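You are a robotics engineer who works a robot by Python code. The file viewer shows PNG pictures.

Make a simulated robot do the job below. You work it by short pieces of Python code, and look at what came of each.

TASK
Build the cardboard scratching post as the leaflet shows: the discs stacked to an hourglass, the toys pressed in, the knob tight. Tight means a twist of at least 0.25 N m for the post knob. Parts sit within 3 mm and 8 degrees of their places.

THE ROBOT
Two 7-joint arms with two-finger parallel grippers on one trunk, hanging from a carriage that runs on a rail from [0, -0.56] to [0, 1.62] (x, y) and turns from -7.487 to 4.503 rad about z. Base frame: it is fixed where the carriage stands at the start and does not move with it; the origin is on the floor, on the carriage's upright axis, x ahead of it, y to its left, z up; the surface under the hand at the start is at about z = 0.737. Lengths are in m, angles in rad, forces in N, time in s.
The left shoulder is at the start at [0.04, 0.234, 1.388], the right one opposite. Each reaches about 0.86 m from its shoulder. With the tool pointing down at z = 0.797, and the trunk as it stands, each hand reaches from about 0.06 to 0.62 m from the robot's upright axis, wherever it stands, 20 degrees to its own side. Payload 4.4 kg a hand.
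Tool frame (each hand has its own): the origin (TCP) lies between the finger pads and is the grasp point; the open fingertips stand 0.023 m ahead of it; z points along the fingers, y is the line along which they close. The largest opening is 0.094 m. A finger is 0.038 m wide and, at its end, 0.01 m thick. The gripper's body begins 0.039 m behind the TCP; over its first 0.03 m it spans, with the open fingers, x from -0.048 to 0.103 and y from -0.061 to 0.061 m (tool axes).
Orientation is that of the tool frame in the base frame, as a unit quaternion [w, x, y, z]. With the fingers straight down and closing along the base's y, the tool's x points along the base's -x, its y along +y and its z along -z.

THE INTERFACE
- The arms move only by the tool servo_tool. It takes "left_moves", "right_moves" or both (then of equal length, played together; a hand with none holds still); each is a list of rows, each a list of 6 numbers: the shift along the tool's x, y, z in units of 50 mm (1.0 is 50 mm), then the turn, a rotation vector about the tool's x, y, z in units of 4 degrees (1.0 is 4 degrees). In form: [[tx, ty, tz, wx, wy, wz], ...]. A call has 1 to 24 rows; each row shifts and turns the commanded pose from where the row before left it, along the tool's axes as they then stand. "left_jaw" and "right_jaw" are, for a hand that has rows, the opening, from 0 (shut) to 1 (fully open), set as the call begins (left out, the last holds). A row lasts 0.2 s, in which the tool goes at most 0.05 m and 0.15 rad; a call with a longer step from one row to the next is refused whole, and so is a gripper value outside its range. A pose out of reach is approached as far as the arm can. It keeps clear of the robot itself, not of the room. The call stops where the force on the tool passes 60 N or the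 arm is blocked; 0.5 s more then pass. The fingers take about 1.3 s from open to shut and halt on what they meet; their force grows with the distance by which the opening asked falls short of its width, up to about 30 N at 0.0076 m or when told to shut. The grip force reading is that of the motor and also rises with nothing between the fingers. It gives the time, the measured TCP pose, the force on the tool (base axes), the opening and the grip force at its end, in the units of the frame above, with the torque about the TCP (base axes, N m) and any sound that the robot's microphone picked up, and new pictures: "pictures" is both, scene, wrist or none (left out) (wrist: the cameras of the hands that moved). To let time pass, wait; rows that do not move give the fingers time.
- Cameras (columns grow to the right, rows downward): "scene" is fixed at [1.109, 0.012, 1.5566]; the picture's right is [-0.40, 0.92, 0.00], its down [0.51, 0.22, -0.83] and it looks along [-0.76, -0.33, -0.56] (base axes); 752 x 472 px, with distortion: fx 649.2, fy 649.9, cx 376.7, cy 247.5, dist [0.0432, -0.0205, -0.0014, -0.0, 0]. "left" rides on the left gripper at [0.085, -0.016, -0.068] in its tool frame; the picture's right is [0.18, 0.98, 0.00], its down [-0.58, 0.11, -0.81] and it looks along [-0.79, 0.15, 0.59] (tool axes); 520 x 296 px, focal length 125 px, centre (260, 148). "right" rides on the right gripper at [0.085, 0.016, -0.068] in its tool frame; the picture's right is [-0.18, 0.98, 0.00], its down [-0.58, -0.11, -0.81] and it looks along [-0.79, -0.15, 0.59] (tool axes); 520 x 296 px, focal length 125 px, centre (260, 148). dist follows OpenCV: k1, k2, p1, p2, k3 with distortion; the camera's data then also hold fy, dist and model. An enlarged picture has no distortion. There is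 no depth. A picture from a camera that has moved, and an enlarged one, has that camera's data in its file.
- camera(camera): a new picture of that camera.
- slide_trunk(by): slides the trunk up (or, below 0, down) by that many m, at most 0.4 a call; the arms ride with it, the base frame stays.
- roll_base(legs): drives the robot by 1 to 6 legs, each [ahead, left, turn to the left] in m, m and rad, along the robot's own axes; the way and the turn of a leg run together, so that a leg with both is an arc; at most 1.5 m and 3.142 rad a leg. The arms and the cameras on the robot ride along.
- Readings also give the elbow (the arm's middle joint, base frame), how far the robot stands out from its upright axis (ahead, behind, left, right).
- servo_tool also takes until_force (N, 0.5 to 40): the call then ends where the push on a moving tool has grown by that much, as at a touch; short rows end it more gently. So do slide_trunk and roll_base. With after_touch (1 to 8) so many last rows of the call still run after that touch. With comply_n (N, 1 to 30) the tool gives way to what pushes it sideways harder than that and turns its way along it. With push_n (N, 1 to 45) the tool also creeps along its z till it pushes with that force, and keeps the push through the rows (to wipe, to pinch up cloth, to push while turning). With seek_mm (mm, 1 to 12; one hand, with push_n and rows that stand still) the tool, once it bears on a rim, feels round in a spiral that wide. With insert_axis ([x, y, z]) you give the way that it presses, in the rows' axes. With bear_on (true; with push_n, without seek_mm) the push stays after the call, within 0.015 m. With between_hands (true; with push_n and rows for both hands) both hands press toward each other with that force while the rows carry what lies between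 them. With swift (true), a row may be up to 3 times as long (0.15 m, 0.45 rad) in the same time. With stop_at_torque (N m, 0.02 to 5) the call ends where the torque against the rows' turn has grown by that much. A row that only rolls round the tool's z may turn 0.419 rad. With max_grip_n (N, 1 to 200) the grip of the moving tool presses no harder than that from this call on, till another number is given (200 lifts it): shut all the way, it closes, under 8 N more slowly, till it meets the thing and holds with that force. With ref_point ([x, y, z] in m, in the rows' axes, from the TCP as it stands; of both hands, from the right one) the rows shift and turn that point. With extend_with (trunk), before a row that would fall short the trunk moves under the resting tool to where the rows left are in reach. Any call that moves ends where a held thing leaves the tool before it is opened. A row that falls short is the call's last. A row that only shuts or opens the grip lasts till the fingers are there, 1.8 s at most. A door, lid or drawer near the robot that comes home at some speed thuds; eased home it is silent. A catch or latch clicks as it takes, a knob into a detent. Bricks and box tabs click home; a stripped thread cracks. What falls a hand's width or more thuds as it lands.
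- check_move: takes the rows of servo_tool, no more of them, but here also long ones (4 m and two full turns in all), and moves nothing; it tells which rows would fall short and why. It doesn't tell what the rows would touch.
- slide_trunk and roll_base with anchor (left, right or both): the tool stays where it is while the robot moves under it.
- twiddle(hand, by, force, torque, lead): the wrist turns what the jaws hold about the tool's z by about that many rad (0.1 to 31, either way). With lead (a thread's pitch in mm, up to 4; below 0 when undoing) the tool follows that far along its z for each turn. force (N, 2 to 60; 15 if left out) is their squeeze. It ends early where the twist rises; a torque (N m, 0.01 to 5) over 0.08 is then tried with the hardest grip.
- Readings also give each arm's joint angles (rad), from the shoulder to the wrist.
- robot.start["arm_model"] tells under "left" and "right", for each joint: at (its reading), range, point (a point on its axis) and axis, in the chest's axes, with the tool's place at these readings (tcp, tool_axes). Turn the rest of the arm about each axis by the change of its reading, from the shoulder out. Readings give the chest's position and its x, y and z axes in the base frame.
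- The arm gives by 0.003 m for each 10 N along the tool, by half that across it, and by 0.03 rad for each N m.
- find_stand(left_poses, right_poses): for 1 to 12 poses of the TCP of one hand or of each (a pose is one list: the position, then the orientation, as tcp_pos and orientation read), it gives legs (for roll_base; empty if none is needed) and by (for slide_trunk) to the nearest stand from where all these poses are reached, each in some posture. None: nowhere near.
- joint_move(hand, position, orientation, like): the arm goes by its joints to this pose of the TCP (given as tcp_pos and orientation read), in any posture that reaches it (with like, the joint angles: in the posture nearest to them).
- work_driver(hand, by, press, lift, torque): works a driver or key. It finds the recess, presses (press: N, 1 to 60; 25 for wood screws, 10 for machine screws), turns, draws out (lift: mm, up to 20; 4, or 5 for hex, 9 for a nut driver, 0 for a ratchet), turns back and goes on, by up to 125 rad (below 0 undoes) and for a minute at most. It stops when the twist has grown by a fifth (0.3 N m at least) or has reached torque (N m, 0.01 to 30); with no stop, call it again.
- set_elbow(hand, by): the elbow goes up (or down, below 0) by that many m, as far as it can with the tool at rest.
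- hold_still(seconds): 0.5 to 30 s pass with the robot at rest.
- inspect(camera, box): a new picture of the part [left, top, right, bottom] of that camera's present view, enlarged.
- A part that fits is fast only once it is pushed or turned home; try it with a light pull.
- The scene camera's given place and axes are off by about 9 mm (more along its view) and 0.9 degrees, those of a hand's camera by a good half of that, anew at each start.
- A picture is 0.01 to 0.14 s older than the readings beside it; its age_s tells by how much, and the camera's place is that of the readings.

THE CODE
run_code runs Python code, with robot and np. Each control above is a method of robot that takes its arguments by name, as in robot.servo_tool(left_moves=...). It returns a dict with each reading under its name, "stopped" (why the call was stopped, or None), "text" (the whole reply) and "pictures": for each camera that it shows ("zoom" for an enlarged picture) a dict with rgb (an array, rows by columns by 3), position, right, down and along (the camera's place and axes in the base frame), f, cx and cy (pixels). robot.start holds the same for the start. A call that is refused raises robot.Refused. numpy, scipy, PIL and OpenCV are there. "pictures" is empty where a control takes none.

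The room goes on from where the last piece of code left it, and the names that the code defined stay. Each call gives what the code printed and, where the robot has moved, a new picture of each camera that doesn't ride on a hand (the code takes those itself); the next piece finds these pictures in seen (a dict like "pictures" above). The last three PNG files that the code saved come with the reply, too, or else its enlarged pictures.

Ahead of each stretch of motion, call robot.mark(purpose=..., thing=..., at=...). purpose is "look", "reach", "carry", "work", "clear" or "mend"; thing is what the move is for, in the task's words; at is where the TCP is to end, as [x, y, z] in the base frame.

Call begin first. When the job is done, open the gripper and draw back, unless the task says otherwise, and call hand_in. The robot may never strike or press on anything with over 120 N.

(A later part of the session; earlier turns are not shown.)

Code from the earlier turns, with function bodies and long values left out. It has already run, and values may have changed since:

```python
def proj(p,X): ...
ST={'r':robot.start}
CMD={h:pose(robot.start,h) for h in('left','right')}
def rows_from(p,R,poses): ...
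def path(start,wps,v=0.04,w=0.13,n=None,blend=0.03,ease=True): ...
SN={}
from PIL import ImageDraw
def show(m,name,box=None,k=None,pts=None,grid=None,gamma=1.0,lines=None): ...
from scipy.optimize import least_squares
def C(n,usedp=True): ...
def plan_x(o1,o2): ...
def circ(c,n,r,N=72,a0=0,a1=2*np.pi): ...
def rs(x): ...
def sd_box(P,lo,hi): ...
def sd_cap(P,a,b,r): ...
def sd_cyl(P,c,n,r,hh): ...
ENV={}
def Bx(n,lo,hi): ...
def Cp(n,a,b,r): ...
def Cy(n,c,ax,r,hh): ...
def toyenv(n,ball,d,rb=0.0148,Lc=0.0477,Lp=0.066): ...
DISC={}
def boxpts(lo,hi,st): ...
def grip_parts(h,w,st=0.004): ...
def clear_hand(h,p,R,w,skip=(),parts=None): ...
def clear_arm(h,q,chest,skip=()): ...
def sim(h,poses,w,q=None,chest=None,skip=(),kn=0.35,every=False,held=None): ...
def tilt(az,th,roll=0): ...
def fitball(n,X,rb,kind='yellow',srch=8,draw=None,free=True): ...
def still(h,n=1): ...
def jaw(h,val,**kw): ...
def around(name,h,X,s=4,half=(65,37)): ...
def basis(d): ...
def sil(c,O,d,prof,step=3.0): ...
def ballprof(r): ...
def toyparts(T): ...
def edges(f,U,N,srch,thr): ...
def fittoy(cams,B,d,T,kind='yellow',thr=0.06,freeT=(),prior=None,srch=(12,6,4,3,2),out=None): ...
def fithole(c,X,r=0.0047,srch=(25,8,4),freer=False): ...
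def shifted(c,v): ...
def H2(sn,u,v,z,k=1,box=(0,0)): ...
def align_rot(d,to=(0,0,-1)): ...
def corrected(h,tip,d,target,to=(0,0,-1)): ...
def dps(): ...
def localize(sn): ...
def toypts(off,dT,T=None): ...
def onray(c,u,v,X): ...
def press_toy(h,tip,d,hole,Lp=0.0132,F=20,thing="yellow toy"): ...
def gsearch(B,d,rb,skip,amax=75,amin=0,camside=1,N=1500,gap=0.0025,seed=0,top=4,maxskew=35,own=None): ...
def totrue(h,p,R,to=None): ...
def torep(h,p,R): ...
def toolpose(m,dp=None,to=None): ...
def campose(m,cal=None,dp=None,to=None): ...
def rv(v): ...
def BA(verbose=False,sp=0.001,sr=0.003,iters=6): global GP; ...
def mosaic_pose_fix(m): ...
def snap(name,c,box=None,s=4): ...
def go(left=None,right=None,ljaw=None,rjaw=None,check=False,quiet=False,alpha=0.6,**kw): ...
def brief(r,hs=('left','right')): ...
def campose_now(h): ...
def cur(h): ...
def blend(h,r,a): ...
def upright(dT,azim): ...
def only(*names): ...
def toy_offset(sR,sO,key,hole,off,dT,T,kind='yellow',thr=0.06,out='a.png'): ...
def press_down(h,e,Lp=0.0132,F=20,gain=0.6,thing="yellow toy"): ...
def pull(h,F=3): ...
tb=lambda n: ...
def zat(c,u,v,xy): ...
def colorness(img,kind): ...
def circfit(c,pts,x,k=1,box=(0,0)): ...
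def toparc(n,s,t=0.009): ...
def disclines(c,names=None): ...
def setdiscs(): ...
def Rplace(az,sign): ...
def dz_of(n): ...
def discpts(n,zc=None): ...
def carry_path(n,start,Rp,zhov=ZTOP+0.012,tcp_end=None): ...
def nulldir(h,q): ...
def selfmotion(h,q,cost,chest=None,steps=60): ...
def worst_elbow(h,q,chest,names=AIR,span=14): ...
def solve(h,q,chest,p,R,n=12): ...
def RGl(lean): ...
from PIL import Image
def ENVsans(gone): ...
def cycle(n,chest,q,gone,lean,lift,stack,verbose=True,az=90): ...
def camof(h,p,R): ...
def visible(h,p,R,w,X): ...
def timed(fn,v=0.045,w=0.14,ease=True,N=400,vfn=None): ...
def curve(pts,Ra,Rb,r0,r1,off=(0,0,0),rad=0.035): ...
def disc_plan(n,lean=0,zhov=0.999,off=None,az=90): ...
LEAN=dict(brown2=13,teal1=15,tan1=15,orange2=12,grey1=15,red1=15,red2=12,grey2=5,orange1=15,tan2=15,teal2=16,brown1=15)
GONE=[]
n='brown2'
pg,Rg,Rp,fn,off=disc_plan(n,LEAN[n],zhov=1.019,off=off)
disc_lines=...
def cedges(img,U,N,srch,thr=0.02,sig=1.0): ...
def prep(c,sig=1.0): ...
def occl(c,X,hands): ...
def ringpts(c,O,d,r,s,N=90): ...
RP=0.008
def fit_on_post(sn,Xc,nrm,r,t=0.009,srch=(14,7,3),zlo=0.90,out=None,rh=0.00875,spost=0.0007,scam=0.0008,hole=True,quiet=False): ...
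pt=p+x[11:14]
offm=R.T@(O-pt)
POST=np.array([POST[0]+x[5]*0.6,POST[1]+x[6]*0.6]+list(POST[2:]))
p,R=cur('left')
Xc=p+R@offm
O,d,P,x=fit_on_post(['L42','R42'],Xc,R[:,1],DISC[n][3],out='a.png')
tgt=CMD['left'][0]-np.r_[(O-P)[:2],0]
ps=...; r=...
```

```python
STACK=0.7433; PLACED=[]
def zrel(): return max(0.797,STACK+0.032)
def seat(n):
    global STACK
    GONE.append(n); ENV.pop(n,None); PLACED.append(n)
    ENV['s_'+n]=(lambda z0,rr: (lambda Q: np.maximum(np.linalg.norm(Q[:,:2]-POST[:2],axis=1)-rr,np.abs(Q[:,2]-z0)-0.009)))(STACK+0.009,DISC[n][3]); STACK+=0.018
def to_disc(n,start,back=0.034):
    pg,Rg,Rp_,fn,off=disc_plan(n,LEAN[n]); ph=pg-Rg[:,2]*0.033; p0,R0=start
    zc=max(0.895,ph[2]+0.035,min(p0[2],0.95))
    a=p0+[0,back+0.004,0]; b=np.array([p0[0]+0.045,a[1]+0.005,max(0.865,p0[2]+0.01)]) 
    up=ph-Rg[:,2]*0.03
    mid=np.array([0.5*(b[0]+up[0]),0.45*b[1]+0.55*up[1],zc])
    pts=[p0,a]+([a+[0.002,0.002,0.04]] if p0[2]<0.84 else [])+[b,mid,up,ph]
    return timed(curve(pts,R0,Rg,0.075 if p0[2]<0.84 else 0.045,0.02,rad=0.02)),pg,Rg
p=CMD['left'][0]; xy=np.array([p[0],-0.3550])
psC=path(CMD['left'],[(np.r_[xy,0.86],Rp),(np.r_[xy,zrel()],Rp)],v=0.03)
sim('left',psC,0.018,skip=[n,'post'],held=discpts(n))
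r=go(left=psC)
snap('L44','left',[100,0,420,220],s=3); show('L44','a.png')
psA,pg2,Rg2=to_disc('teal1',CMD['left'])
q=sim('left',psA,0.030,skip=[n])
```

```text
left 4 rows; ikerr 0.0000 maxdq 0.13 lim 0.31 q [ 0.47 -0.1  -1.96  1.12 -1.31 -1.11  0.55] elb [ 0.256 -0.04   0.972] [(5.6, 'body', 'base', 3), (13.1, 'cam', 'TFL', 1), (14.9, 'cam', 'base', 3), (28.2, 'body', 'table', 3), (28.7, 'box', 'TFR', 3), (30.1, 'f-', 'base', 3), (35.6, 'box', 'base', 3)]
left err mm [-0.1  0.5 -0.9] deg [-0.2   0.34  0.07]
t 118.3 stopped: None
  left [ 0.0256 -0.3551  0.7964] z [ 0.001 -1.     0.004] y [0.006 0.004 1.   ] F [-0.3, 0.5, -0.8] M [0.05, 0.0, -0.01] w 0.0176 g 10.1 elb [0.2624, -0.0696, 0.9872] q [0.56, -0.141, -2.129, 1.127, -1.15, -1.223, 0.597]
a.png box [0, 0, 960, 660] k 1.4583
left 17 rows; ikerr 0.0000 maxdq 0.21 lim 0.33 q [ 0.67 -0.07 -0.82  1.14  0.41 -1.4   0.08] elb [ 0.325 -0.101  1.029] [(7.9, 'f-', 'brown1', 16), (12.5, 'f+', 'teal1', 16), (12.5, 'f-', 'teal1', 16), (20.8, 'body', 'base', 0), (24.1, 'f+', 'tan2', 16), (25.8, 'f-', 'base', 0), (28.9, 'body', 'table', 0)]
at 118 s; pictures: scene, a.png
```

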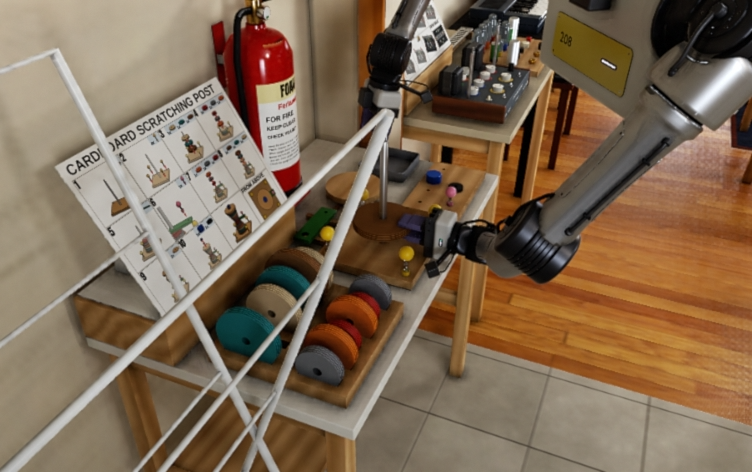

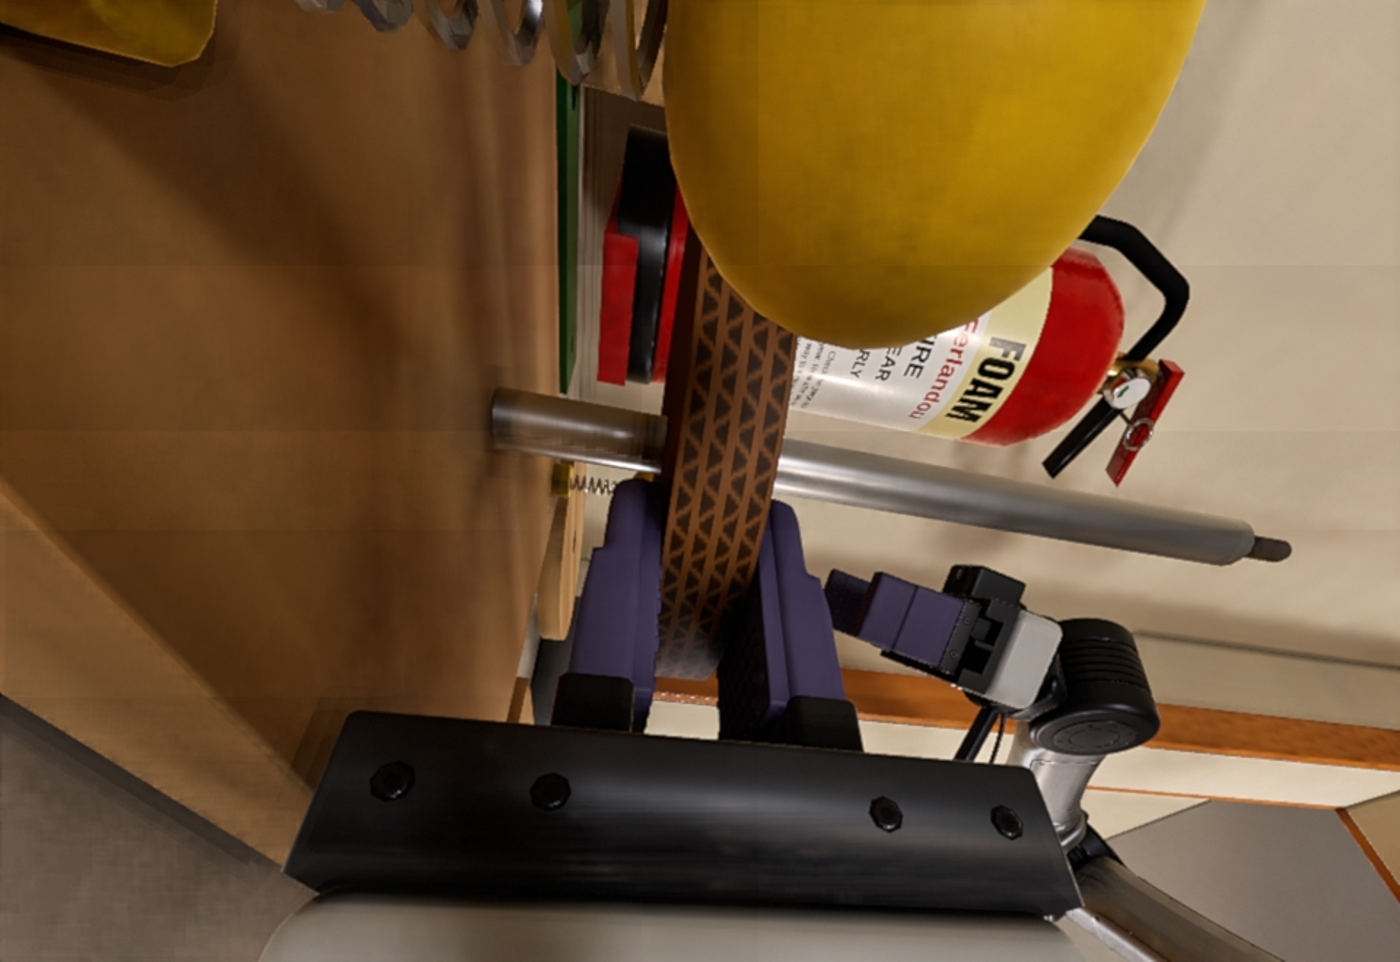

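```python
rr=robot.check_move(left_moves=rows_from(*CMD['left'],psA)); print(rr['text'])
if 'every row is in reach' in rr['text']:
    robot.mark(purpose='clear',thing='brown disc',at=[float(a) for a in psA[1][0]])
    r=jaw('left',0.31)
    robot.mark(purpose='reach',thing='teal disc',at=[float(a) for a in pg2])
    r=go(left=psA)
    seat(n); n='teal1'
    m=around('L45','left',DISC[n][:3]+[0,0,0.05],s=4,half=(90,60)); c=C('L45')
    show('L45','a.png',lines=disclines(c,['teal1','tan2','brown1']),k=1.4)
    snap('R45','right',[280,0,520,200],s=4); c=C('R45'); show('R45','b.png',lines=disc_lines(c,np.r_[POST[:2],STACK-0.009],0.065),k=1)
```

```text
every row is in reach
t 119.0 stopped: None
  left [ 0.0255 -0.3555  0.7964] z [ 0.001 -1.     0.004] y [0.006 0.004 1.   ] F [0.4, -0.1, -0.9] M [0.02, -0.02, -0.03] w 0.0298 g 0.8 elb [0.2624, -0.0696, 0.9872] q [0.56, -0.141, -2.129, 1.127, -1.148, -1.223, 0.595]
left err mm [ 1.  -2.7  1.7] deg [-0.14 -0.05 -0.41]
t 122.9 stopped: None
  left [ 0.3151 -0.4719  0.875 ] z [-0.001 -0.263 -0.965] y [ 1.    -0.006  0.001] F [-0.6, -0.9, 0.2] M [0.01, 0.01, -0.02] w 0.0297 g 0.1 elb [0.3686, -0.1045, 1.057] q [0.798, 0.017, -1.087, 1.129, 0.637, -1.306, 0.223]
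a.png box [0, 0, 720, 480] k 1.4
b.png box [0, 0, 960, 800] k 1
at 123 s; pictures: scene, a.png, b.png
```

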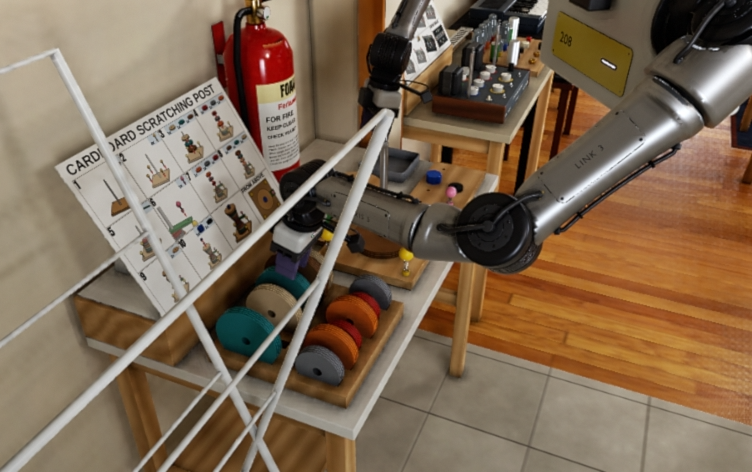

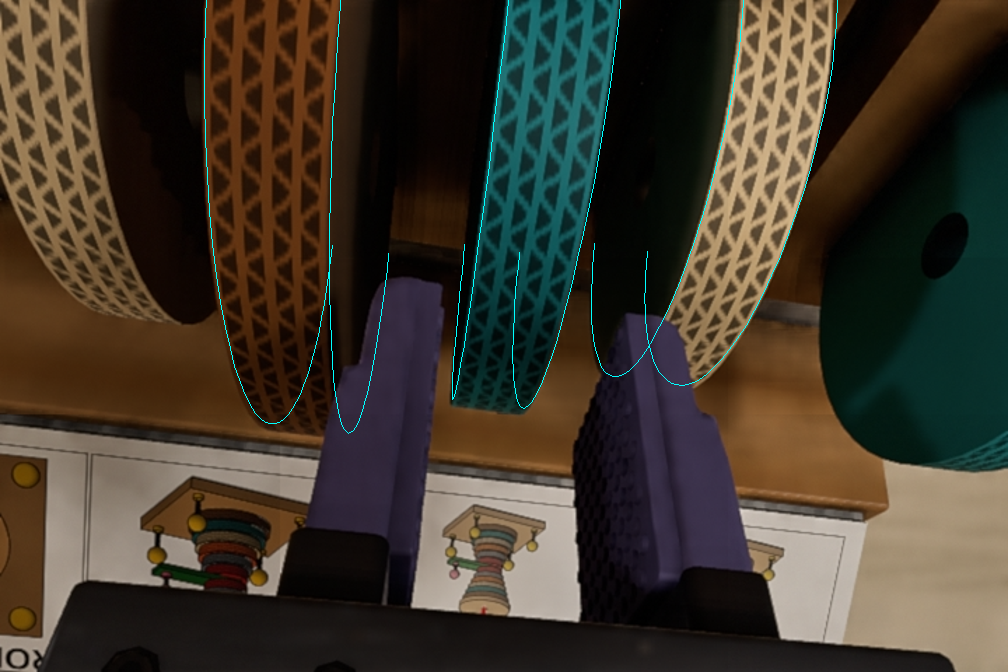

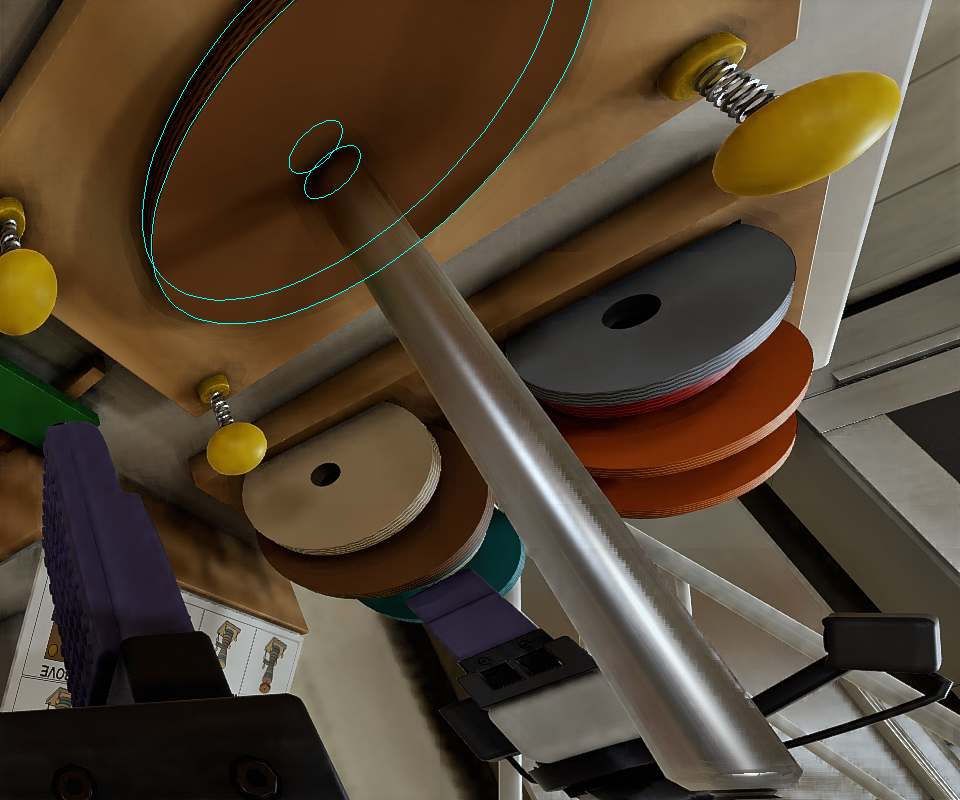

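```python
POST=np.array([0.0254,-0.4195]+list(POST[2:])); print(POST)
def fit_in_hand(sn,r,off0,t=0.0089,srch=(14,7,3),out=None,h='left'):
    c=C(sn); p,R=toolpose(SN[sn]); im=prep(c); hands=[(h,p,R,2*t)]; x=np.zeros(5); sg=np.array([0.003,0.0007,0.003,0.01,0.0003]); d0,a0,b0=basis(R[:,1])
    def model(x): return p+R@(off0+x[:3]), R@rv([x[3],0,0])@[0,1.,0]
    for sr in srch:
        O,d=model(x); Bf=np.stack(basis(d)); L,N=sil(c,O,d,[(-t,r),(t,r)],step=3); X=O+L@Bf; E,ok=cedges(im,proj(c,X),N,sr)
        side=np.abs(L[:,0])<t*0.98; oc=occl(c,X,hands); ok&=~oc|(side&(np.abs(L[:,0]-t*0.2)<t*0.45))
        L,N,E,side=L[ok],N[ok],E[ok],side[ok]; w0=np.where(side,min(1,np.sqrt(12/max(side.sum(),1))),min(1,np.sqrt(12/max((~side).sum(),1))))
        def raw(x):
            O,d=model(x); return ((proj(c,O+(L*[1,1+x[4]/r,1+x[4]/r])@(Bf@align_rot(Bf[0],d).T))-E)*N).sum(1)
        for it in range(6):
            W=w0/np.sqrt(1+(raw(x)/max(1,sr/4))**2) if it else w0/3
            x=least_squares(lambda x:np.r_[W*raw(x),x/sg],x,x_scale=sg,max_nfev=5).x
    O,d=model(x); print('in hand',(off0+x[:3]).round(4),'tilt',x[3].round(3),'dr',(x[4]*1000).round(2),'n',side.sum(),(~side).sum(),'med',np.median(np.abs(raw(x))).round(2))
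    if out: show(sn,out,lines=[proj(c,circ(O+s*t*d,d,r+x[4])) for s in(-1,1)],gamma=0.7,k=1)
    return off0+x[:3]
for s in('L40','L41','L42'): fit_in_hand(s,0.0652,np.array([0,0,0.066]))
def grip_disc(n,tag):
    pg,Rg,_,_,off=disc_plan(n,LEAN[n])
    r=go(left=path(CMD['left'],[(pg,Rg)],n=2,ease=False))
    if r['stopped']: return None
    r=jaw('left',0.0,max_grip_n=12)
    snap(tag,'left',[190,0,350,200],s=4)
    return fit_in_hand(tag,DISC[n][3]+0.0002,off,out='a.png')
off=grip_disc(n,'L46')
```

```text
[ 0.0254 -0.4195  0.7433]
in hand [-0.0007  0.0008  0.0642] tilt -0.015 dr 0.06 n 34 183 med 0.68
in hand [-0.0005 -0.      0.0643] tilt -0.001 dr 0.05 n 38 194 med 0.21
in hand [-0.0005  0.      0.0644] tilt -0.002 dr 0.05 n 37 195 med 0.21
left err mm [-1.3 -1.2 -1.1] deg [ 0.06  0.02 -0.08]
t 123.7 stopped: None
  left [ 0.3125 -0.4786  0.841 ] z [-0.002 -0.258 -0.966] y [ 1.    -0.002 -0.001] F [-0.5, -0.5, -0.3] M [-0.02, -0.04, -0.01] w 0.0297 g 0.2 elb [0.3467, -0.1177, 1.0541] q [0.787, -0.037, -1.093, 0.983, 0.623, -1.213, 0.183]
t 124.8 stopped: None
  left [ 0.3129 -0.4785  0.841 ] z [ 0.001 -0.259 -0.966] y [ 1.    -0.001  0.002] F [0.0, 0.5, 0.0] M [0.02, -0.05, 0.02] w 0.0179 g 10.9 elb [0.3467, -0.1177, 1.0541] q [0.787, -0.035, -1.093, 0.983, 0.623, -1.213, 0.183]
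in hand [-0.0005  0.0002  0.0599] tilt 0.002 dr 0.0 n 36 105 med 0.17
a.png box [0, 0, 640, 800] k 1
at 125 s; pictures: scene, a.png
```

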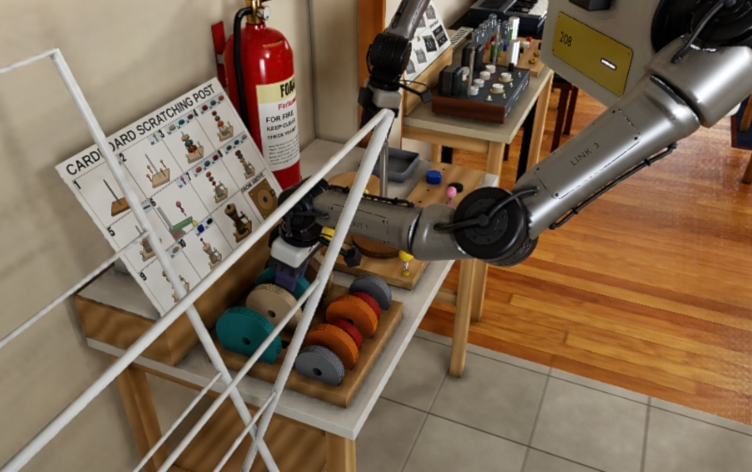

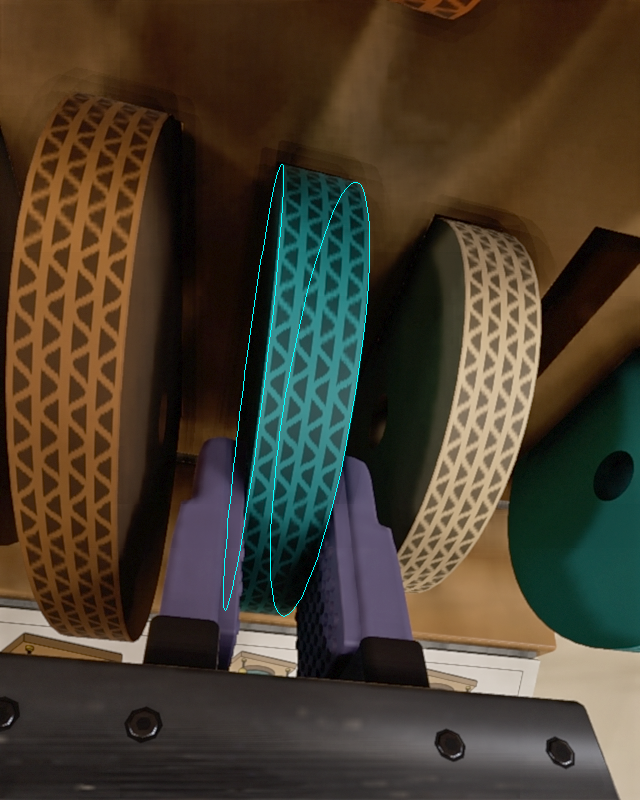

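```python
COL=lambda n:n[:-1]+' disc'
def carry_disc(n,off,tag):
    global Rp
    off=off*[1,0,1]
    pg,Rg,Rp,fn,off=disc_plan(n,LEAN[n],zhov=1.024,off=off)
    e=CMD['left'][0]-fn(0)[0]                      # start from where the hand is
    psB=timed(lambda u:(fn(u)[0]+e*max(0,1-u*3),fn(u)[1])); pe=psB[-1][0]
    psB+=[(np.r_[pe[:2],1.010],Rp),(np.r_[pe[:2],0.998],Rp)]
    sim('left',psB[:-2],0.018,skip=[n],held=discpts(n,off[2]))
    rr=robot.check_move(left_moves=rows_from(*CMD['left'],psB))
    if 'every row is in reach' not in rr['text']: print(rr['text']); return None
    robot.mark(purpose='carry',thing=COL(n),at=[float(pe[0]),float(pe[1]),float(zrel())])
    r=go(left=psB)
    if r['stopped']: return None
    p,R=cur('left'); snap('L'+tag,'left',[150,0,370,200],s=4); snap('R'+tag,'right',[320,150,520,296],s=4)
    return fit_on_post(['L'+tag,'R'+tag],p+R@off,R[:,1],DISC[n][3],out='a.png',quiet=True)
res=carry_disc(n,off,'47')
```

```text
left 19 rows; ikerr 0.0000 maxdq 0.13 lim 0.39 q [ 0.59  0.02 -1.72  1.89 -0.91 -1.18 -0.18] elb [ 0.319 -0.055  0.996] [(3.4, 'held', 'rack', 0), (12.1, 'f-', 'brown1', 0), (20.3, 'f+', 'tan2', 0), (23.1, 'held', 'tan2', 2), (23.3, 'held', 'brown1', 0), (29.3, 'f-', 'post', 18), (31.1, 'held', 'table', 0)]
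left err mm [-0.2 -1.3 -1.2] deg [0.2  0.01 0.19]
t 129.5 stopped: None
  left [ 0.0261 -0.3608  0.997 ] z [ 0.002 -1.    -0.004] y [-0.001 -0.004  1.   ] F [-0.2, -0.4, -0.8] M [0.02, 0.03, 0.0] w 0.0178 g 11.3 elb [0.339, -0.1405, 1.0737] q [0.915, -0.099, -2.063, 1.824, -0.756, -1.464, 0.161]
disc-post mm [-0.26  1.01] z 0.9963 nrm [ 0.005 -0.002  1.   ] shift [-0.1  2.1 -0.3] post [ 0.2 -0.2] dr,dt,drh,drp [ 0.5  -0.37 -0.   -0.42] cams [-0.2 -0.1 -0.1 -0.   0.2  0.1]
at 129 s; pictures: scene, a.png
```

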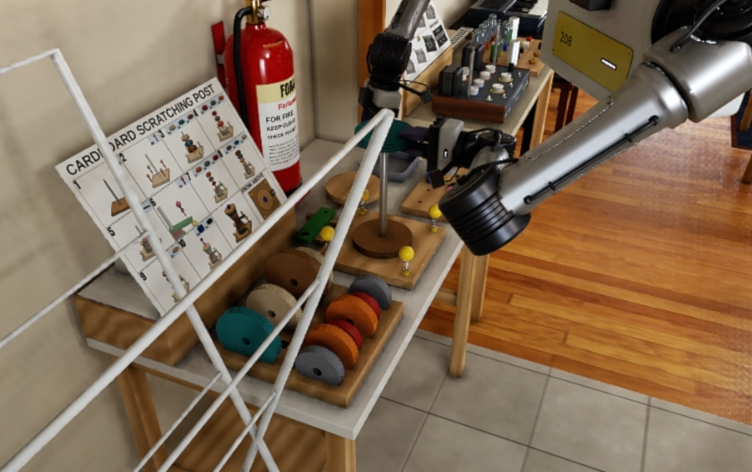

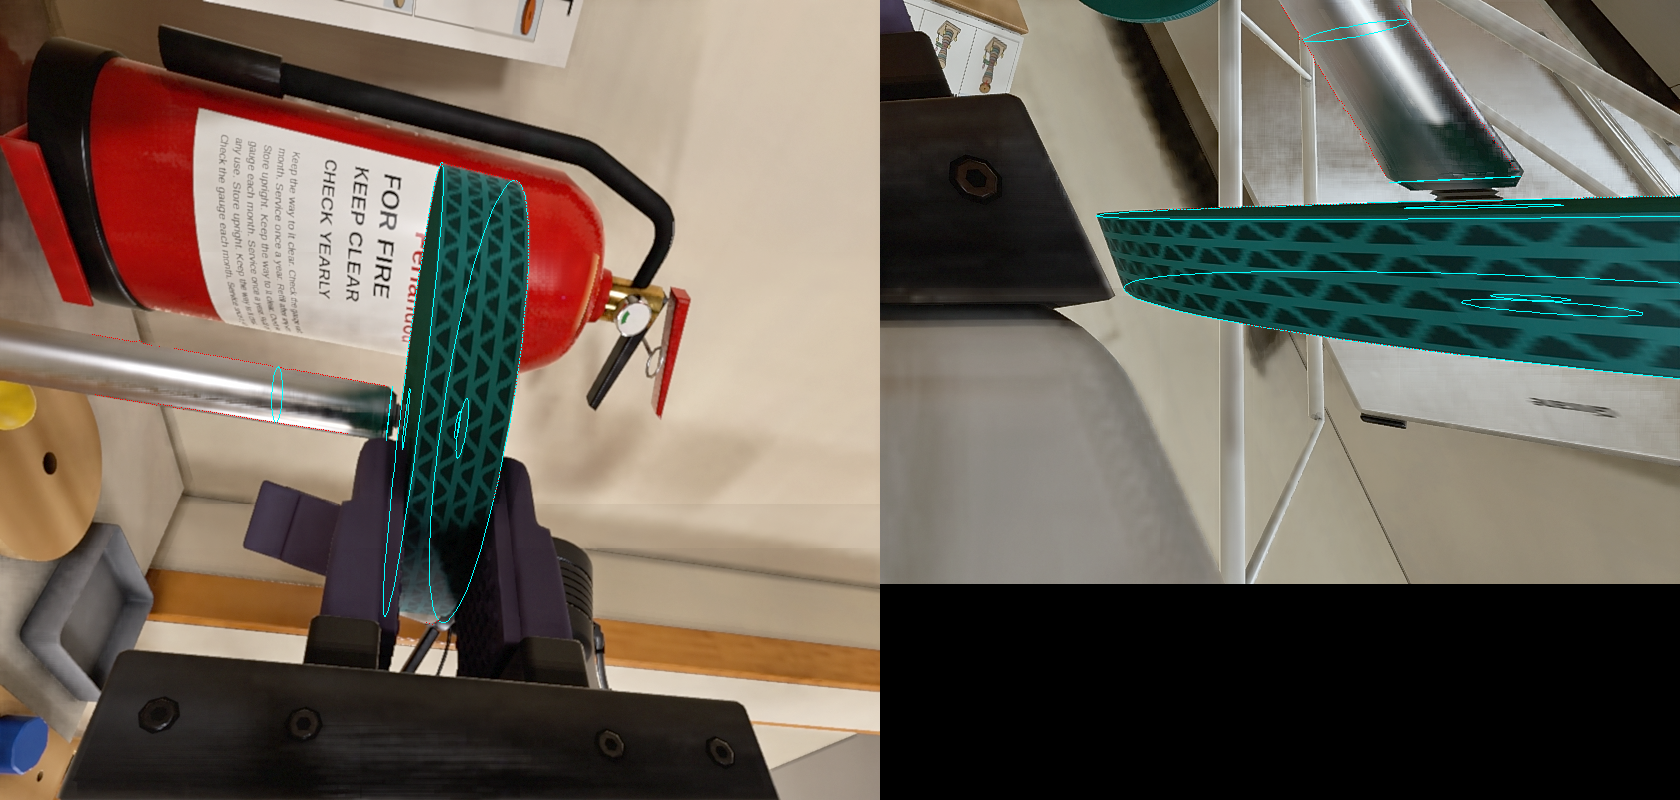

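```python
def lower_disc(n,res,off,tag):
    O,d,P,x=res; off=fit_in_hand('L'+tag,DISC[n][3]+0.0002,off)*[1,0,1]
    xy=CMD['left'][0][:2]-0.7*(O-P)[:2]; z0=CMD['left'][0][2]
    zr=zrel(); zs=[z0-0.003,z0-0.008,max(z0-0.013,zr)]
    r=go(left=[(np.r_[xy,z],Rp) for z in zs],until_force=6)
    if r['stopped']: return False
    xy2=(np.r_[POST[:2],0]-Rp@off)[:2]; print('xy',xy.round(4),xy2.round(4))
    xy2=xy+np.clip(xy2-xy,-0.002,0.002)
    if zs[-1]-zr>0.06: ps=path((np.r_[xy,zs[-1]],Rp),[(np.r_[xy2,zs[-1]-0.05],Rp),(np.r_[xy2,zr],Rp)],v=0.036)
    elif zs[-1]-zr>0.002: ps=path((np.r_[xy,zs[-1]],Rp),[(np.r_[0.5*(xy+xy2),zr],Rp)],v=0.03)
    else: return True
    r=go(left=ps)
    return not r['stopped'] and np.linalg.norm(r['left_wrist_force'])<8
def next_disc(n,nn,tag):
    psA,pg2,Rg2=to_disc(nn,CMD['left'])
    sim('left',psA,0.030,skip=[n])
    rr=robot.check_move(left_moves=rows_from(*CMD['left'],psA))
    if 'every row is in reach' not in rr['text']: print(rr['text']); return False
    robot.mark(purpose='clear',thing=COL(n),at=[float(a) for a in psA[1][0]])
    jaw('left',0.31)
    robot.mark(purpose='reach',thing=COL(nn),at=[float(a) for a in pg2])
    r=go(left=psA); seat(n)
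    around('L'+tag,'left',DISC[nn][:3]+[0,0,DISC[nn][3]-0.01],s=4,half=(90,60)); c=C('L'+tag)
    show('L'+tag,'a.png',lines=disclines(c,[m for m in DISC if m not in GONE and np.linalg.norm(DISC[m][:2]-DISC[nn][:2])<0.05]),k=1.2)
    snap('R'+tag,'right',[280,0,520,200],s=4); c=C('R'+tag); show('R'+tag,'b.png',lines=disc_lines(c,np.r_[POST[:2],STACK-0.009],DISC[n][3]),k=1)
    return not r['stopped']
psA,_,_=to_disc('tan1',(np.array([0.0259,-0.3596,0.797]),Rp)); _=sim('left',psA,0.030,q=[0.56,-0.141,-2.129,1.127,-1.15,-1.223,0.597],skip=[n])
if lower_disc(n,res,off,'47'):
    if next_disc(n,'tan1','48'): n='tan1'
```

```text
left 17 rows; ikerr 0.0000 maxdq 0.21 lim 0.20 q [ 0.56 -0.2  -0.83  1.15  0.25 -1.42  0.14] elb [ 0.268 -0.104  1.014] [(6.0, 'f+', 'brown1', 16), (12.2, 'f-', 's_brown2', 0), (12.5, 'f-', 'tan1', 16), (12.5, 'f+', 'tan1', 16), (16.6, 'body', 'base', 0), (25.6, 'f-', 'base', 0), (29.7, 'body', 'table', 0)]
in hand [ 0.0001 -0.0002  0.0574] tilt -0.008 dr 0.16 n 37 163 med 0.27
left err mm [-1.   0.5  1.5] deg [0.18 0.01 0.2 ]
t 130.6 stopped: None
  left [ 0.0252 -0.3607  0.9865] z [ 0.001 -1.    -0.004] y [ 0.    -0.004  1.   ] F [-0.2, 2.0, 0.3] M [-0.03, 0.02, -0.03] w 0.0178 g 11.2 elb [0.334, -0.137, 1.066] q [0.897, -0.099, -2.073, 1.789, -0.775, -1.449, 0.182]
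xy [ 0.026  -0.3611] [ 0.0253 -0.3621]
left err mm [ 1.3  0.7 -1.9] deg [-0.22 -0.02 -0.39]
t 132.4 stopped: None
  left [ 0.026  -0.361   0.7957] z [-0.008 -1.     0.004] y [0.    0.004 1.   ] F [-0.5, 3.1, 1.2] M [0.01, 0.01, -0.03] w 0.0178 g 11.1 elb [0.2565, -0.0723, 0.991] q [0.562, -0.152, -2.126, 1.1, -1.157, -1.204, 0.609]
left 17 rows; ikerr 0.0000 maxdq 0.21 lim 0.20 q [ 0.56 -0.2  -0.83  1.15  0.25 -1.42  0.14] elb [ 0.268 -0.104  1.014] [(6.0, 'f+', 'brown1', 16), (11.1, 'f-', 's_brown2', 0), (12.5, 'f+', 'tan1', 16), (12.5, 'f-', 'tan1', 16), (14.0, 'body', 'base', 0), (24.4, 'f-', 'base', 0), (28.4, 'body', 'table', 0)]
t 133.1 stopped: None
  left [ 0.0263 -0.3635  0.7977] z [-0.002 -1.     0.001] y [0.    0.001 1.   ] F [0.1, 0.8, 0.0] M [-0.02, 0.01, 0.05] w 0.0296 g 0.4 elb [0.2541, -0.0692, 0.99] q [0.56, -0.154, -2.122, 1.1, -1.152, -1.204, 0.604]
left err mm [-1.8 -0.2 -0.8] deg [ 0.1  -0.22 -0.1 ]
t 137.0 stopped: None
  left [ 0.2287 -0.4713  0.8607] z [ 0.004 -0.258 -0.966] y [ 1.    -0.002  0.005] F [-0.8, 0.2, 0.9] M [0.0, 0.0, -0.02] w 0.0296 g 0.0 elb [0.3092, -0.1138, 1.0326] q [0.688, -0.113, -1.061, 1.147, 0.459, -1.358, 0.304]
a.png box [0, 0, 720, 480] k 1.2
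b.png box [0, 0, 960, 800] k 1
at 137 s; pictures: scene, a.png, b.png
```

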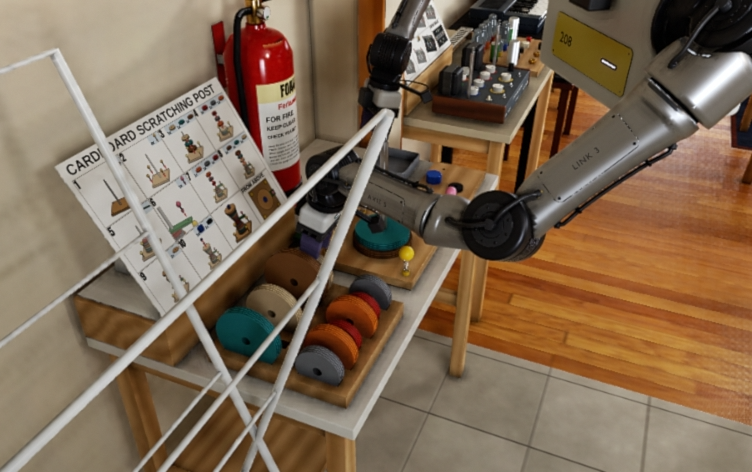

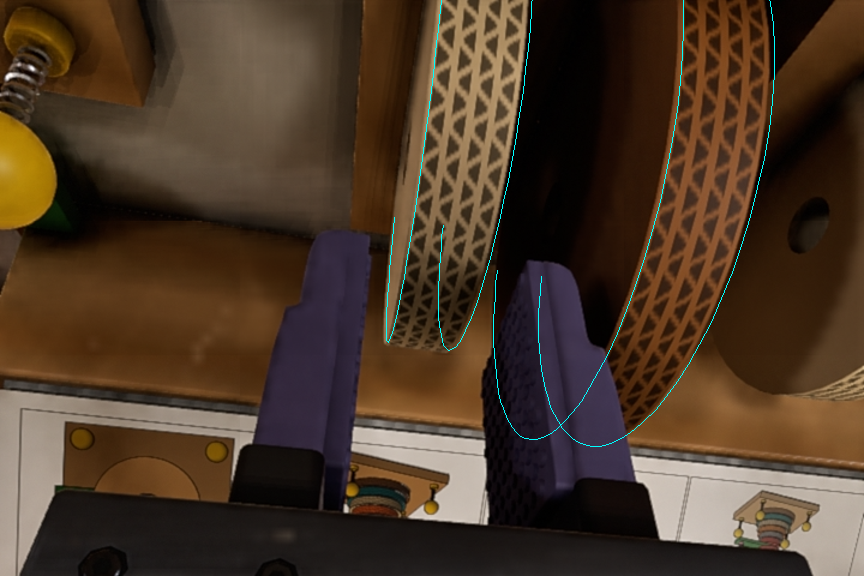

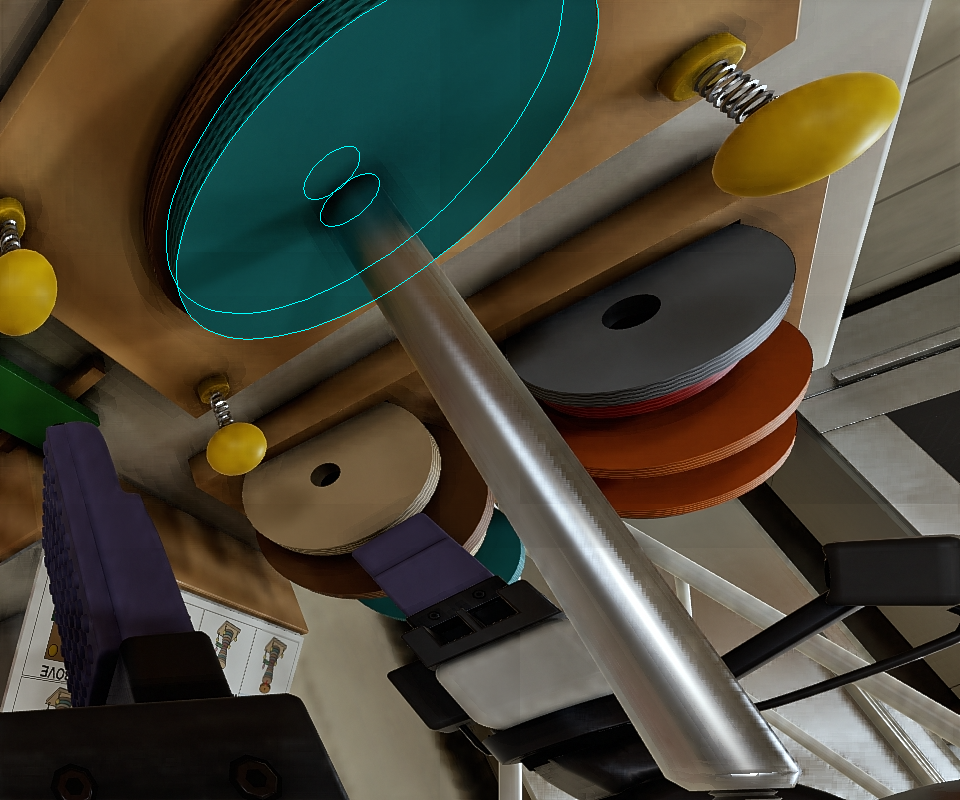

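```python
off=grip_disc(n,'L49')
show('L49','b.png',k=0.8)
if off is not None and abs(ST['r']['left_gripper_width']-0.0178)<0.001:
    res=carry_disc(n,off,'50')
    fit_in_hand('L50',DISC[n][3]+0.0002,off,out='c.png')
```

```text
left err mm [-0.4  0.7  0.8] deg [-0.08  0.21 -0.07]
t 137.8 stopped: None
  left [ 0.2296 -0.4793  0.8304] z [-0.004 -0.261 -0.965] y [ 1.    -0.001 -0.004] F [0.2, 0.5, 0.4] M [-0.02, 0.0, 0.0] w 0.0296 g 0.1 elb [0.2982, -0.1207, 1.0334] q [0.682, -0.15, -1.061, 1.009, 0.456, -1.251, 0.265]
t 138.9 stopped: None
  left [ 0.2297 -0.4792  0.8303] z [-0.004 -0.261 -0.965] y [ 1.    -0.001 -0.004] F [0.1, -0.2, 0.2] M [0.01, -0.02, -0.01] w 0.0177 g 11.1 elb [0.2982, -0.1207, 1.0334] q [0.682, -0.15, -1.061, 1.007, 0.456, -1.251, 0.265]
in hand [-0.0018  0.0009  0.0553] tilt -0.012 dr -0.03 n 34 131 med 0.39
a.png box [0, 0, 640, 800] k 1
b.png box [0, 0, 640, 800] k 0.8
left 17 rows; ikerr 0.0000 maxdq 0.16 lim 0.27 q [ 0.55  0.02 -1.68  1.88 -0.92 -1.13 -0.21] elb [ 0.312 -0.046  0.987] [(3.5, 'held', 'rack', 0), (11.7, 'f+', 'brown1', 0), (23.7, 'held', 'brown1', 1), (24.8, 'f-', 'post', 16), (30.4, 'held', 'post', 14), (31.2, 'held', 'table', 0), (40.6, 'f+', 'post', 16)]
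left err mm [ 0.4 -2.1 -0.3] deg [0.09 0.18 0.08]
t 143.3 stopped: None
  left [ 0.0274 -0.3661  0.9977] z [ 0.001 -1.    -0.002] y [ 0.003 -0.002  1.   ] F [-0.3, 0.6, -0.4] M [0.01, -0.03, -0.03] w 0.0176 g 11.1 elb [0.3412, -0.1206, 1.0554] q [0.853, -0.065, -1.988, 1.813, -0.796, -1.384, 0.105]
disc-post mm [ 0.61 -2.02] z 0.9978 nrm [ 0.004 -0.004  1.   ] shift [ 0.3 -0.1  0.1] post [ 0.2 -0.1] dr,dt,drh,drp [-0.14 -0.11 -0.   -0.39] cams [-0.1  0.2 -0.3 -0.2  0.   0.2]
in hand [-0.002   0.0004  0.0556] tilt 0.001 dr 0.0 n 34 132 med 0.2
c.png box [0, 0, 880, 800] k 1
at 143 s; pictures: scene, b.png, a.png, c.png
```

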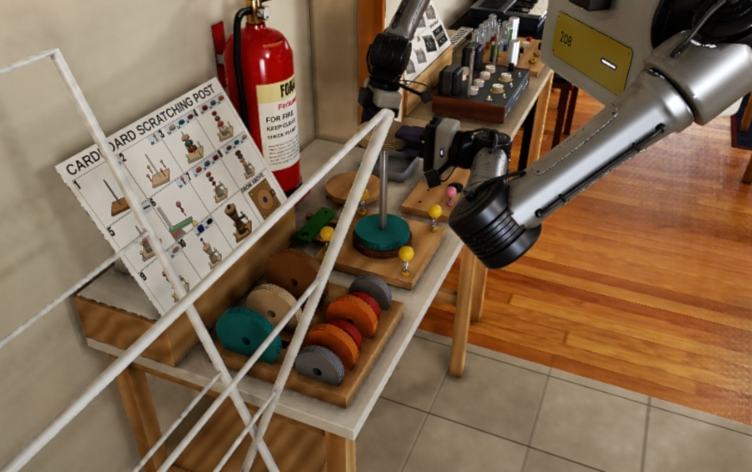

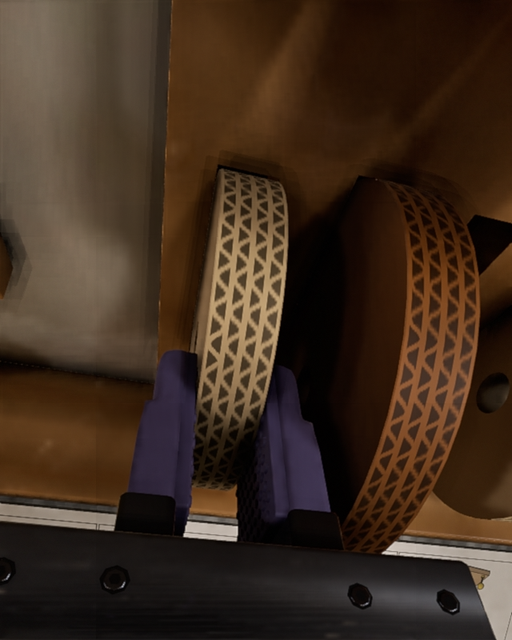

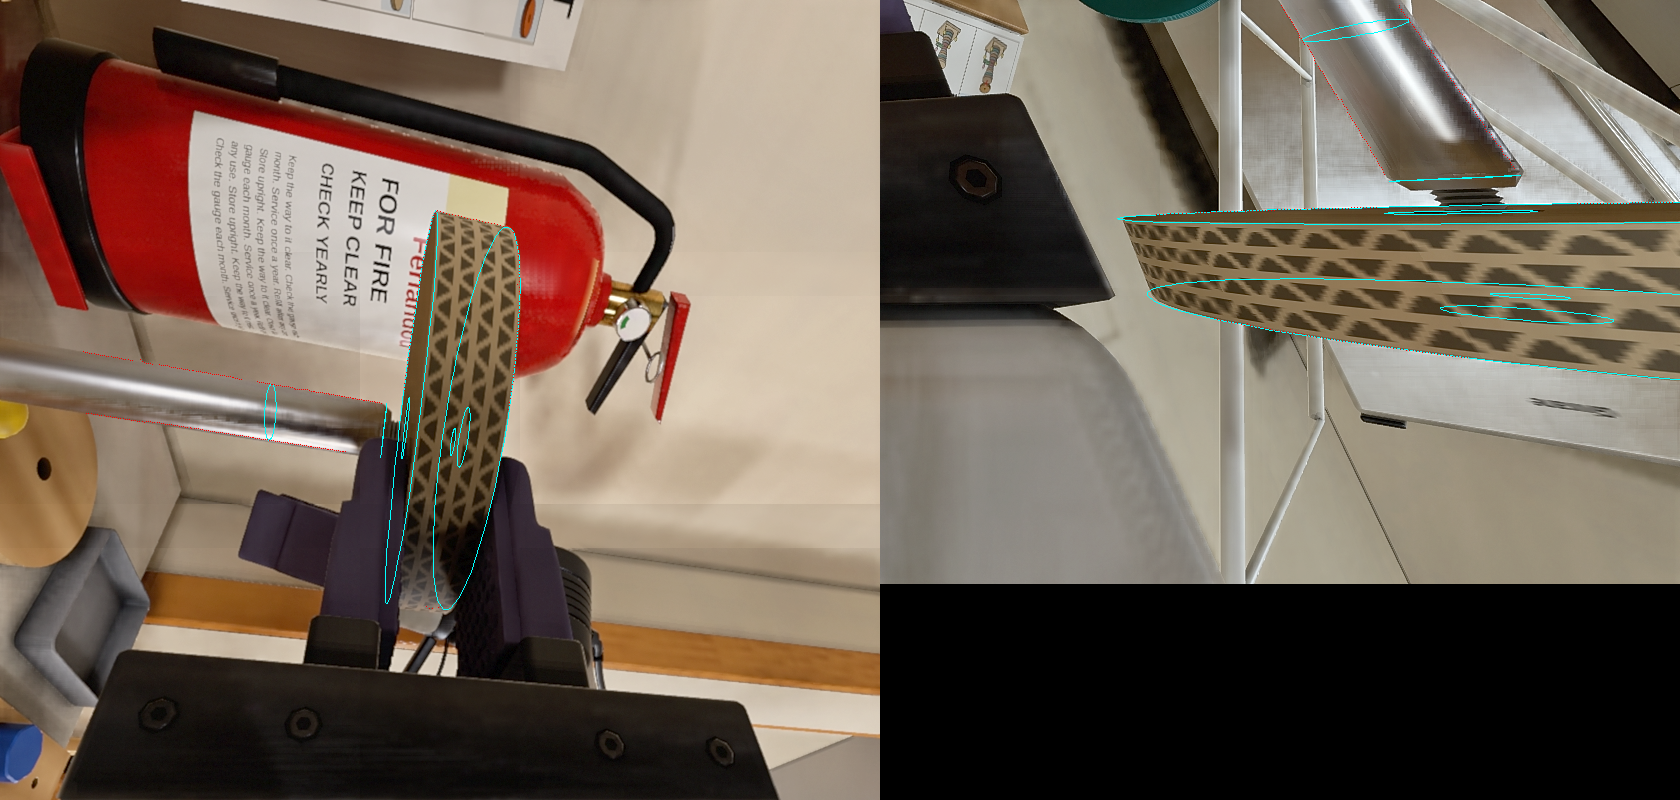

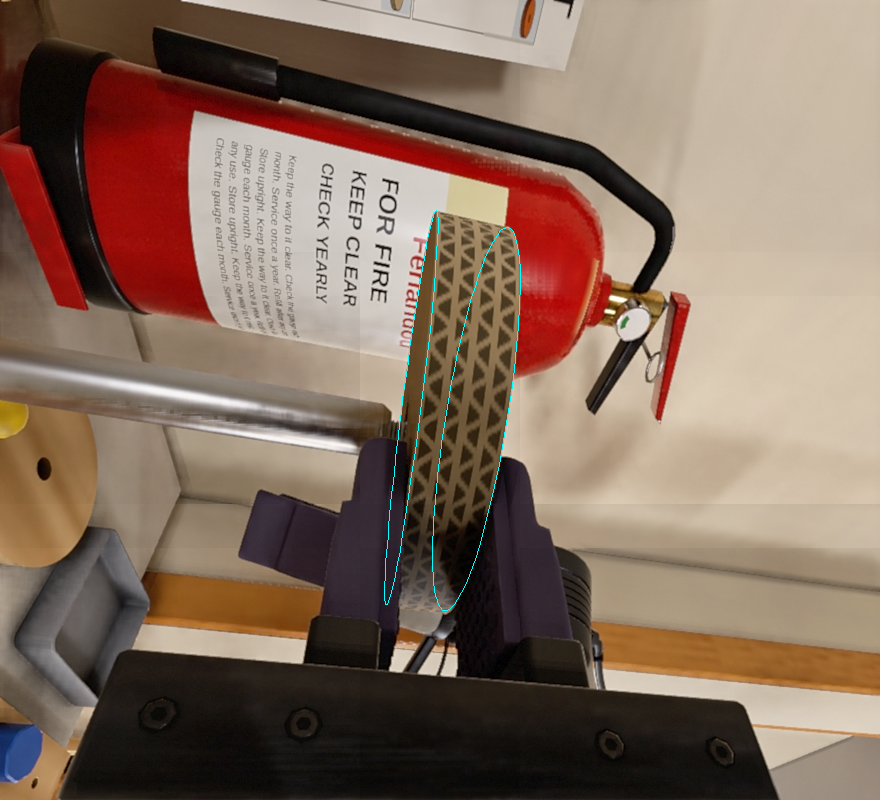

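```python
POST[1]=-0.4190
ok=lower_disc(n,res,off,'50')
psA,_,_=to_disc('orange2',CMD['left']); _=sim('left',psA,0.030,skip=[n],every=True)
```

```text
in hand [-0.002   0.0004  0.0556] tilt 0.001 dr 0.0 n 34 132 med 0.2
left err mm [-0.5 -1.3 -0.1] deg [0.13 0.13 0.01]
t 144.3 stopped: None
  left [ 0.0264 -0.3657  0.9849] z [-0.001 -1.    -0.002] y [ 0.002 -0.002  1.   ] F [0.0, -0.8, -0.2] M [0.01, 0.0, 0.0] w 0.0176 g 11.8 elb [0.3366, -0.1182, 1.0494] q [0.834, -0.063, -2.002, 1.784, -0.822, -1.374, 0.129]
xy [ 0.027  -0.3641] [ 0.0274 -0.3634]
left err mm [-0.9 -2.   1.8] deg [-0.53 -0.11 -0.15]
t 146.0 stopped: None
  left [ 0.0263 -0.3659  0.813 ] z [-0.003 -1.     0.008] y [-0.004  0.008  1.   ] F [-2.8, -3.1, 0.5] M [-0.03, 0.0, -0.08] w 0.0176 g 11.0 elb [0.2678, -0.0773, 0.9942] q [0.595, -0.138, -2.122, 1.176, -1.121, -1.223, 0.56]
0 [ 0.027 -0.339  0.813] [ 0.54 -0.07 -2.07  1.25 -1.2  -1.22  0.5 ] [ 0.277 -0.053  0.982] 0.0 [(0.009, 'f-', 's_teal1'), (0.023, 'body', 'base')]
1 [ 0.033 -0.325  0.848] [ 0.53  0.02 -1.98  1.45 -1.21 -1.2   0.36] [ 0.303 -0.032  0.979] 0.0 [(0.041, 'f-', 's_teal1'), (0.045, 'cam', 'TFL')]
2 [ 0.058 -0.323  0.861] [ 0.48  0.1  -1.86  1.57 -1.14 -1.15  0.3 ] [ 0.317 -0.006  0.972] 0.0 [(0.038, 'f-', 'TFL'), (0.052, 'body', 'TFL')]
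3 [ 0.086 -0.322  0.867] [ 0.44  0.16 -1.74  1.65 -1.06 -1.12  0.26] [0.326 0.019 0.967] 0.0 [(0.029, 'f-', 'TFL'), (0.05, 'body', 'TFL')]
4 [ 0.112 -0.324  0.872] [ 0.4   0.2  -1.63  1.72 -0.96 -1.09  0.21] [0.33  0.038 0.964] 0.0 [(0.031, 'f-', 'TFL'), (0.054, 'body', 'TFL')]
5 [ 0.136 -0.325  0.877] [ 0.36  0.23 -1.53  1.77 -0.84 -1.09  0.16] [0.332 0.052 0.962] 0.0 [(0.041, 'f-', 'TFL'), (0.058, 'body', 'TFL')]
6 [ 0.16  -0.326  0.881] [ 0.34  0.25 -1.44  1.82 -0.71 -1.11  0.11] [0.334 0.062 0.96 ] 0.0 [(0.054, 'f-', 'TFL'), (0.065, 'body', 'TFL')]
7 [ 0.183 -0.327  0.885] [ 0.32  0.27 -1.35  1.86 -0.58 -1.14  0.07] [0.336 0.068 0.96 ] 0.0 [(0.055, 'f-', 'grey1'), (0.068, 'f-', 'TFL')]
8 [ 0.205 -0.328  0.89 ] [ 0.32  0.27 -1.27  1.9  -0.44 -1.19  0.04] [0.339 0.069 0.961] 0.0 [(0.051, 'f-', 'grey1'), (0.074, 'f+', 'grey1')]
9 [ 0.228 -0.329  0.893] [ 0.32  0.28 -1.19  1.91 -0.3  -1.25  0.02] [0.344 0.068 0.963] 0.0 [(0.054, 'f-', 'grey1'), (0.074, 'f-', 'red1')]
10 [ 0.251 -0.33   0.893] [ 0.34  0.28 -1.12  1.91 -0.17 -1.3   0.02] [0.35  0.065 0.966] 0.0 [(0.056, 'f-', 'grey1'), (0.066, 'f+', 'orange1')]
11 [ 0.274 -0.331  0.891] [ 0.36  0.29 -1.05  1.89 -0.04 -1.35  0.03] [0.357 0.06  0.97 ] 0.0 [(0.055, 'f-', 'orange1'), (0.057, 'f+', 'orange1')]
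12 [ 0.298 -0.332  0.889] [ 0.38  0.3  -1.    1.86  0.09 -1.39  0.04] [0.367 0.054 0.976] 0.0 [(0.046, 'f-', 'orange1'), (0.053, 'f+', 'orange1')]
13 [ 0.323 -0.333  0.887] [ 0.42  0.3  -0.94  1.82  0.22 -1.43  0.06] [0.378 0.048 0.983] 0.0 [(0.042, 'f-', 'orange1'), (0.055, 'f+', 'orange1')]
14 [ 0.349 -0.334  0.885] [ 0.46  0.31 -0.89  1.75  0.35 -1.47  0.07] [0.39  0.04  0.991] 0.0 [(0.042, 'f-', 'orange1'), (0.049, 'f+', 'orange2')]
15 [ 0.378 -0.335  0.882] [ 0.5   0.33 -0.85  1.67  0.48 -1.5   0.08] [0.403 0.032 1.001] 0.0 [(0.044, 'f+', 'orange2'), (0.048, 'f-', 'orange2')]
16 [ 0.398 -0.339  0.867] [ 0.54  0.32 -0.84  1.55  0.58 -1.49  0.09] [0.409 0.021 1.009] 0.0 [(0.029, 'f-', 'orange2'), (0.029, 'f+', 'orange2')]
17 [ 0.398 -0.342  0.851] [ 0.55  0.31 -0.87  1.5   0.59 -1.44  0.09] [0.409 0.018 1.01 ] 0.0 [(0.013, 'f-', 'orange2'), (0.013, 'f+', 'orange2')]
left 18 rows; ikerr 0.0000 maxdq 0.20 lim 0.33 q [ 0.55  0.31 -0.87  1.5   0.59 -1.44  0.09] elb [0.409 0.018 1.01 ] [(9.0, 'f-', 's_teal1', 0), (12.5, 'f-', 'orange2', 17), (12.5, 'f+', 'orange2', 17), (23.3, 'body', 'base', 0), (24.2, 'f+', 'grey2', 17), (24.4, 'f-', 's_brown2', 0), (28.7, 'cam', 'TFL', 0)]
at 146 s; pictures: scene
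```

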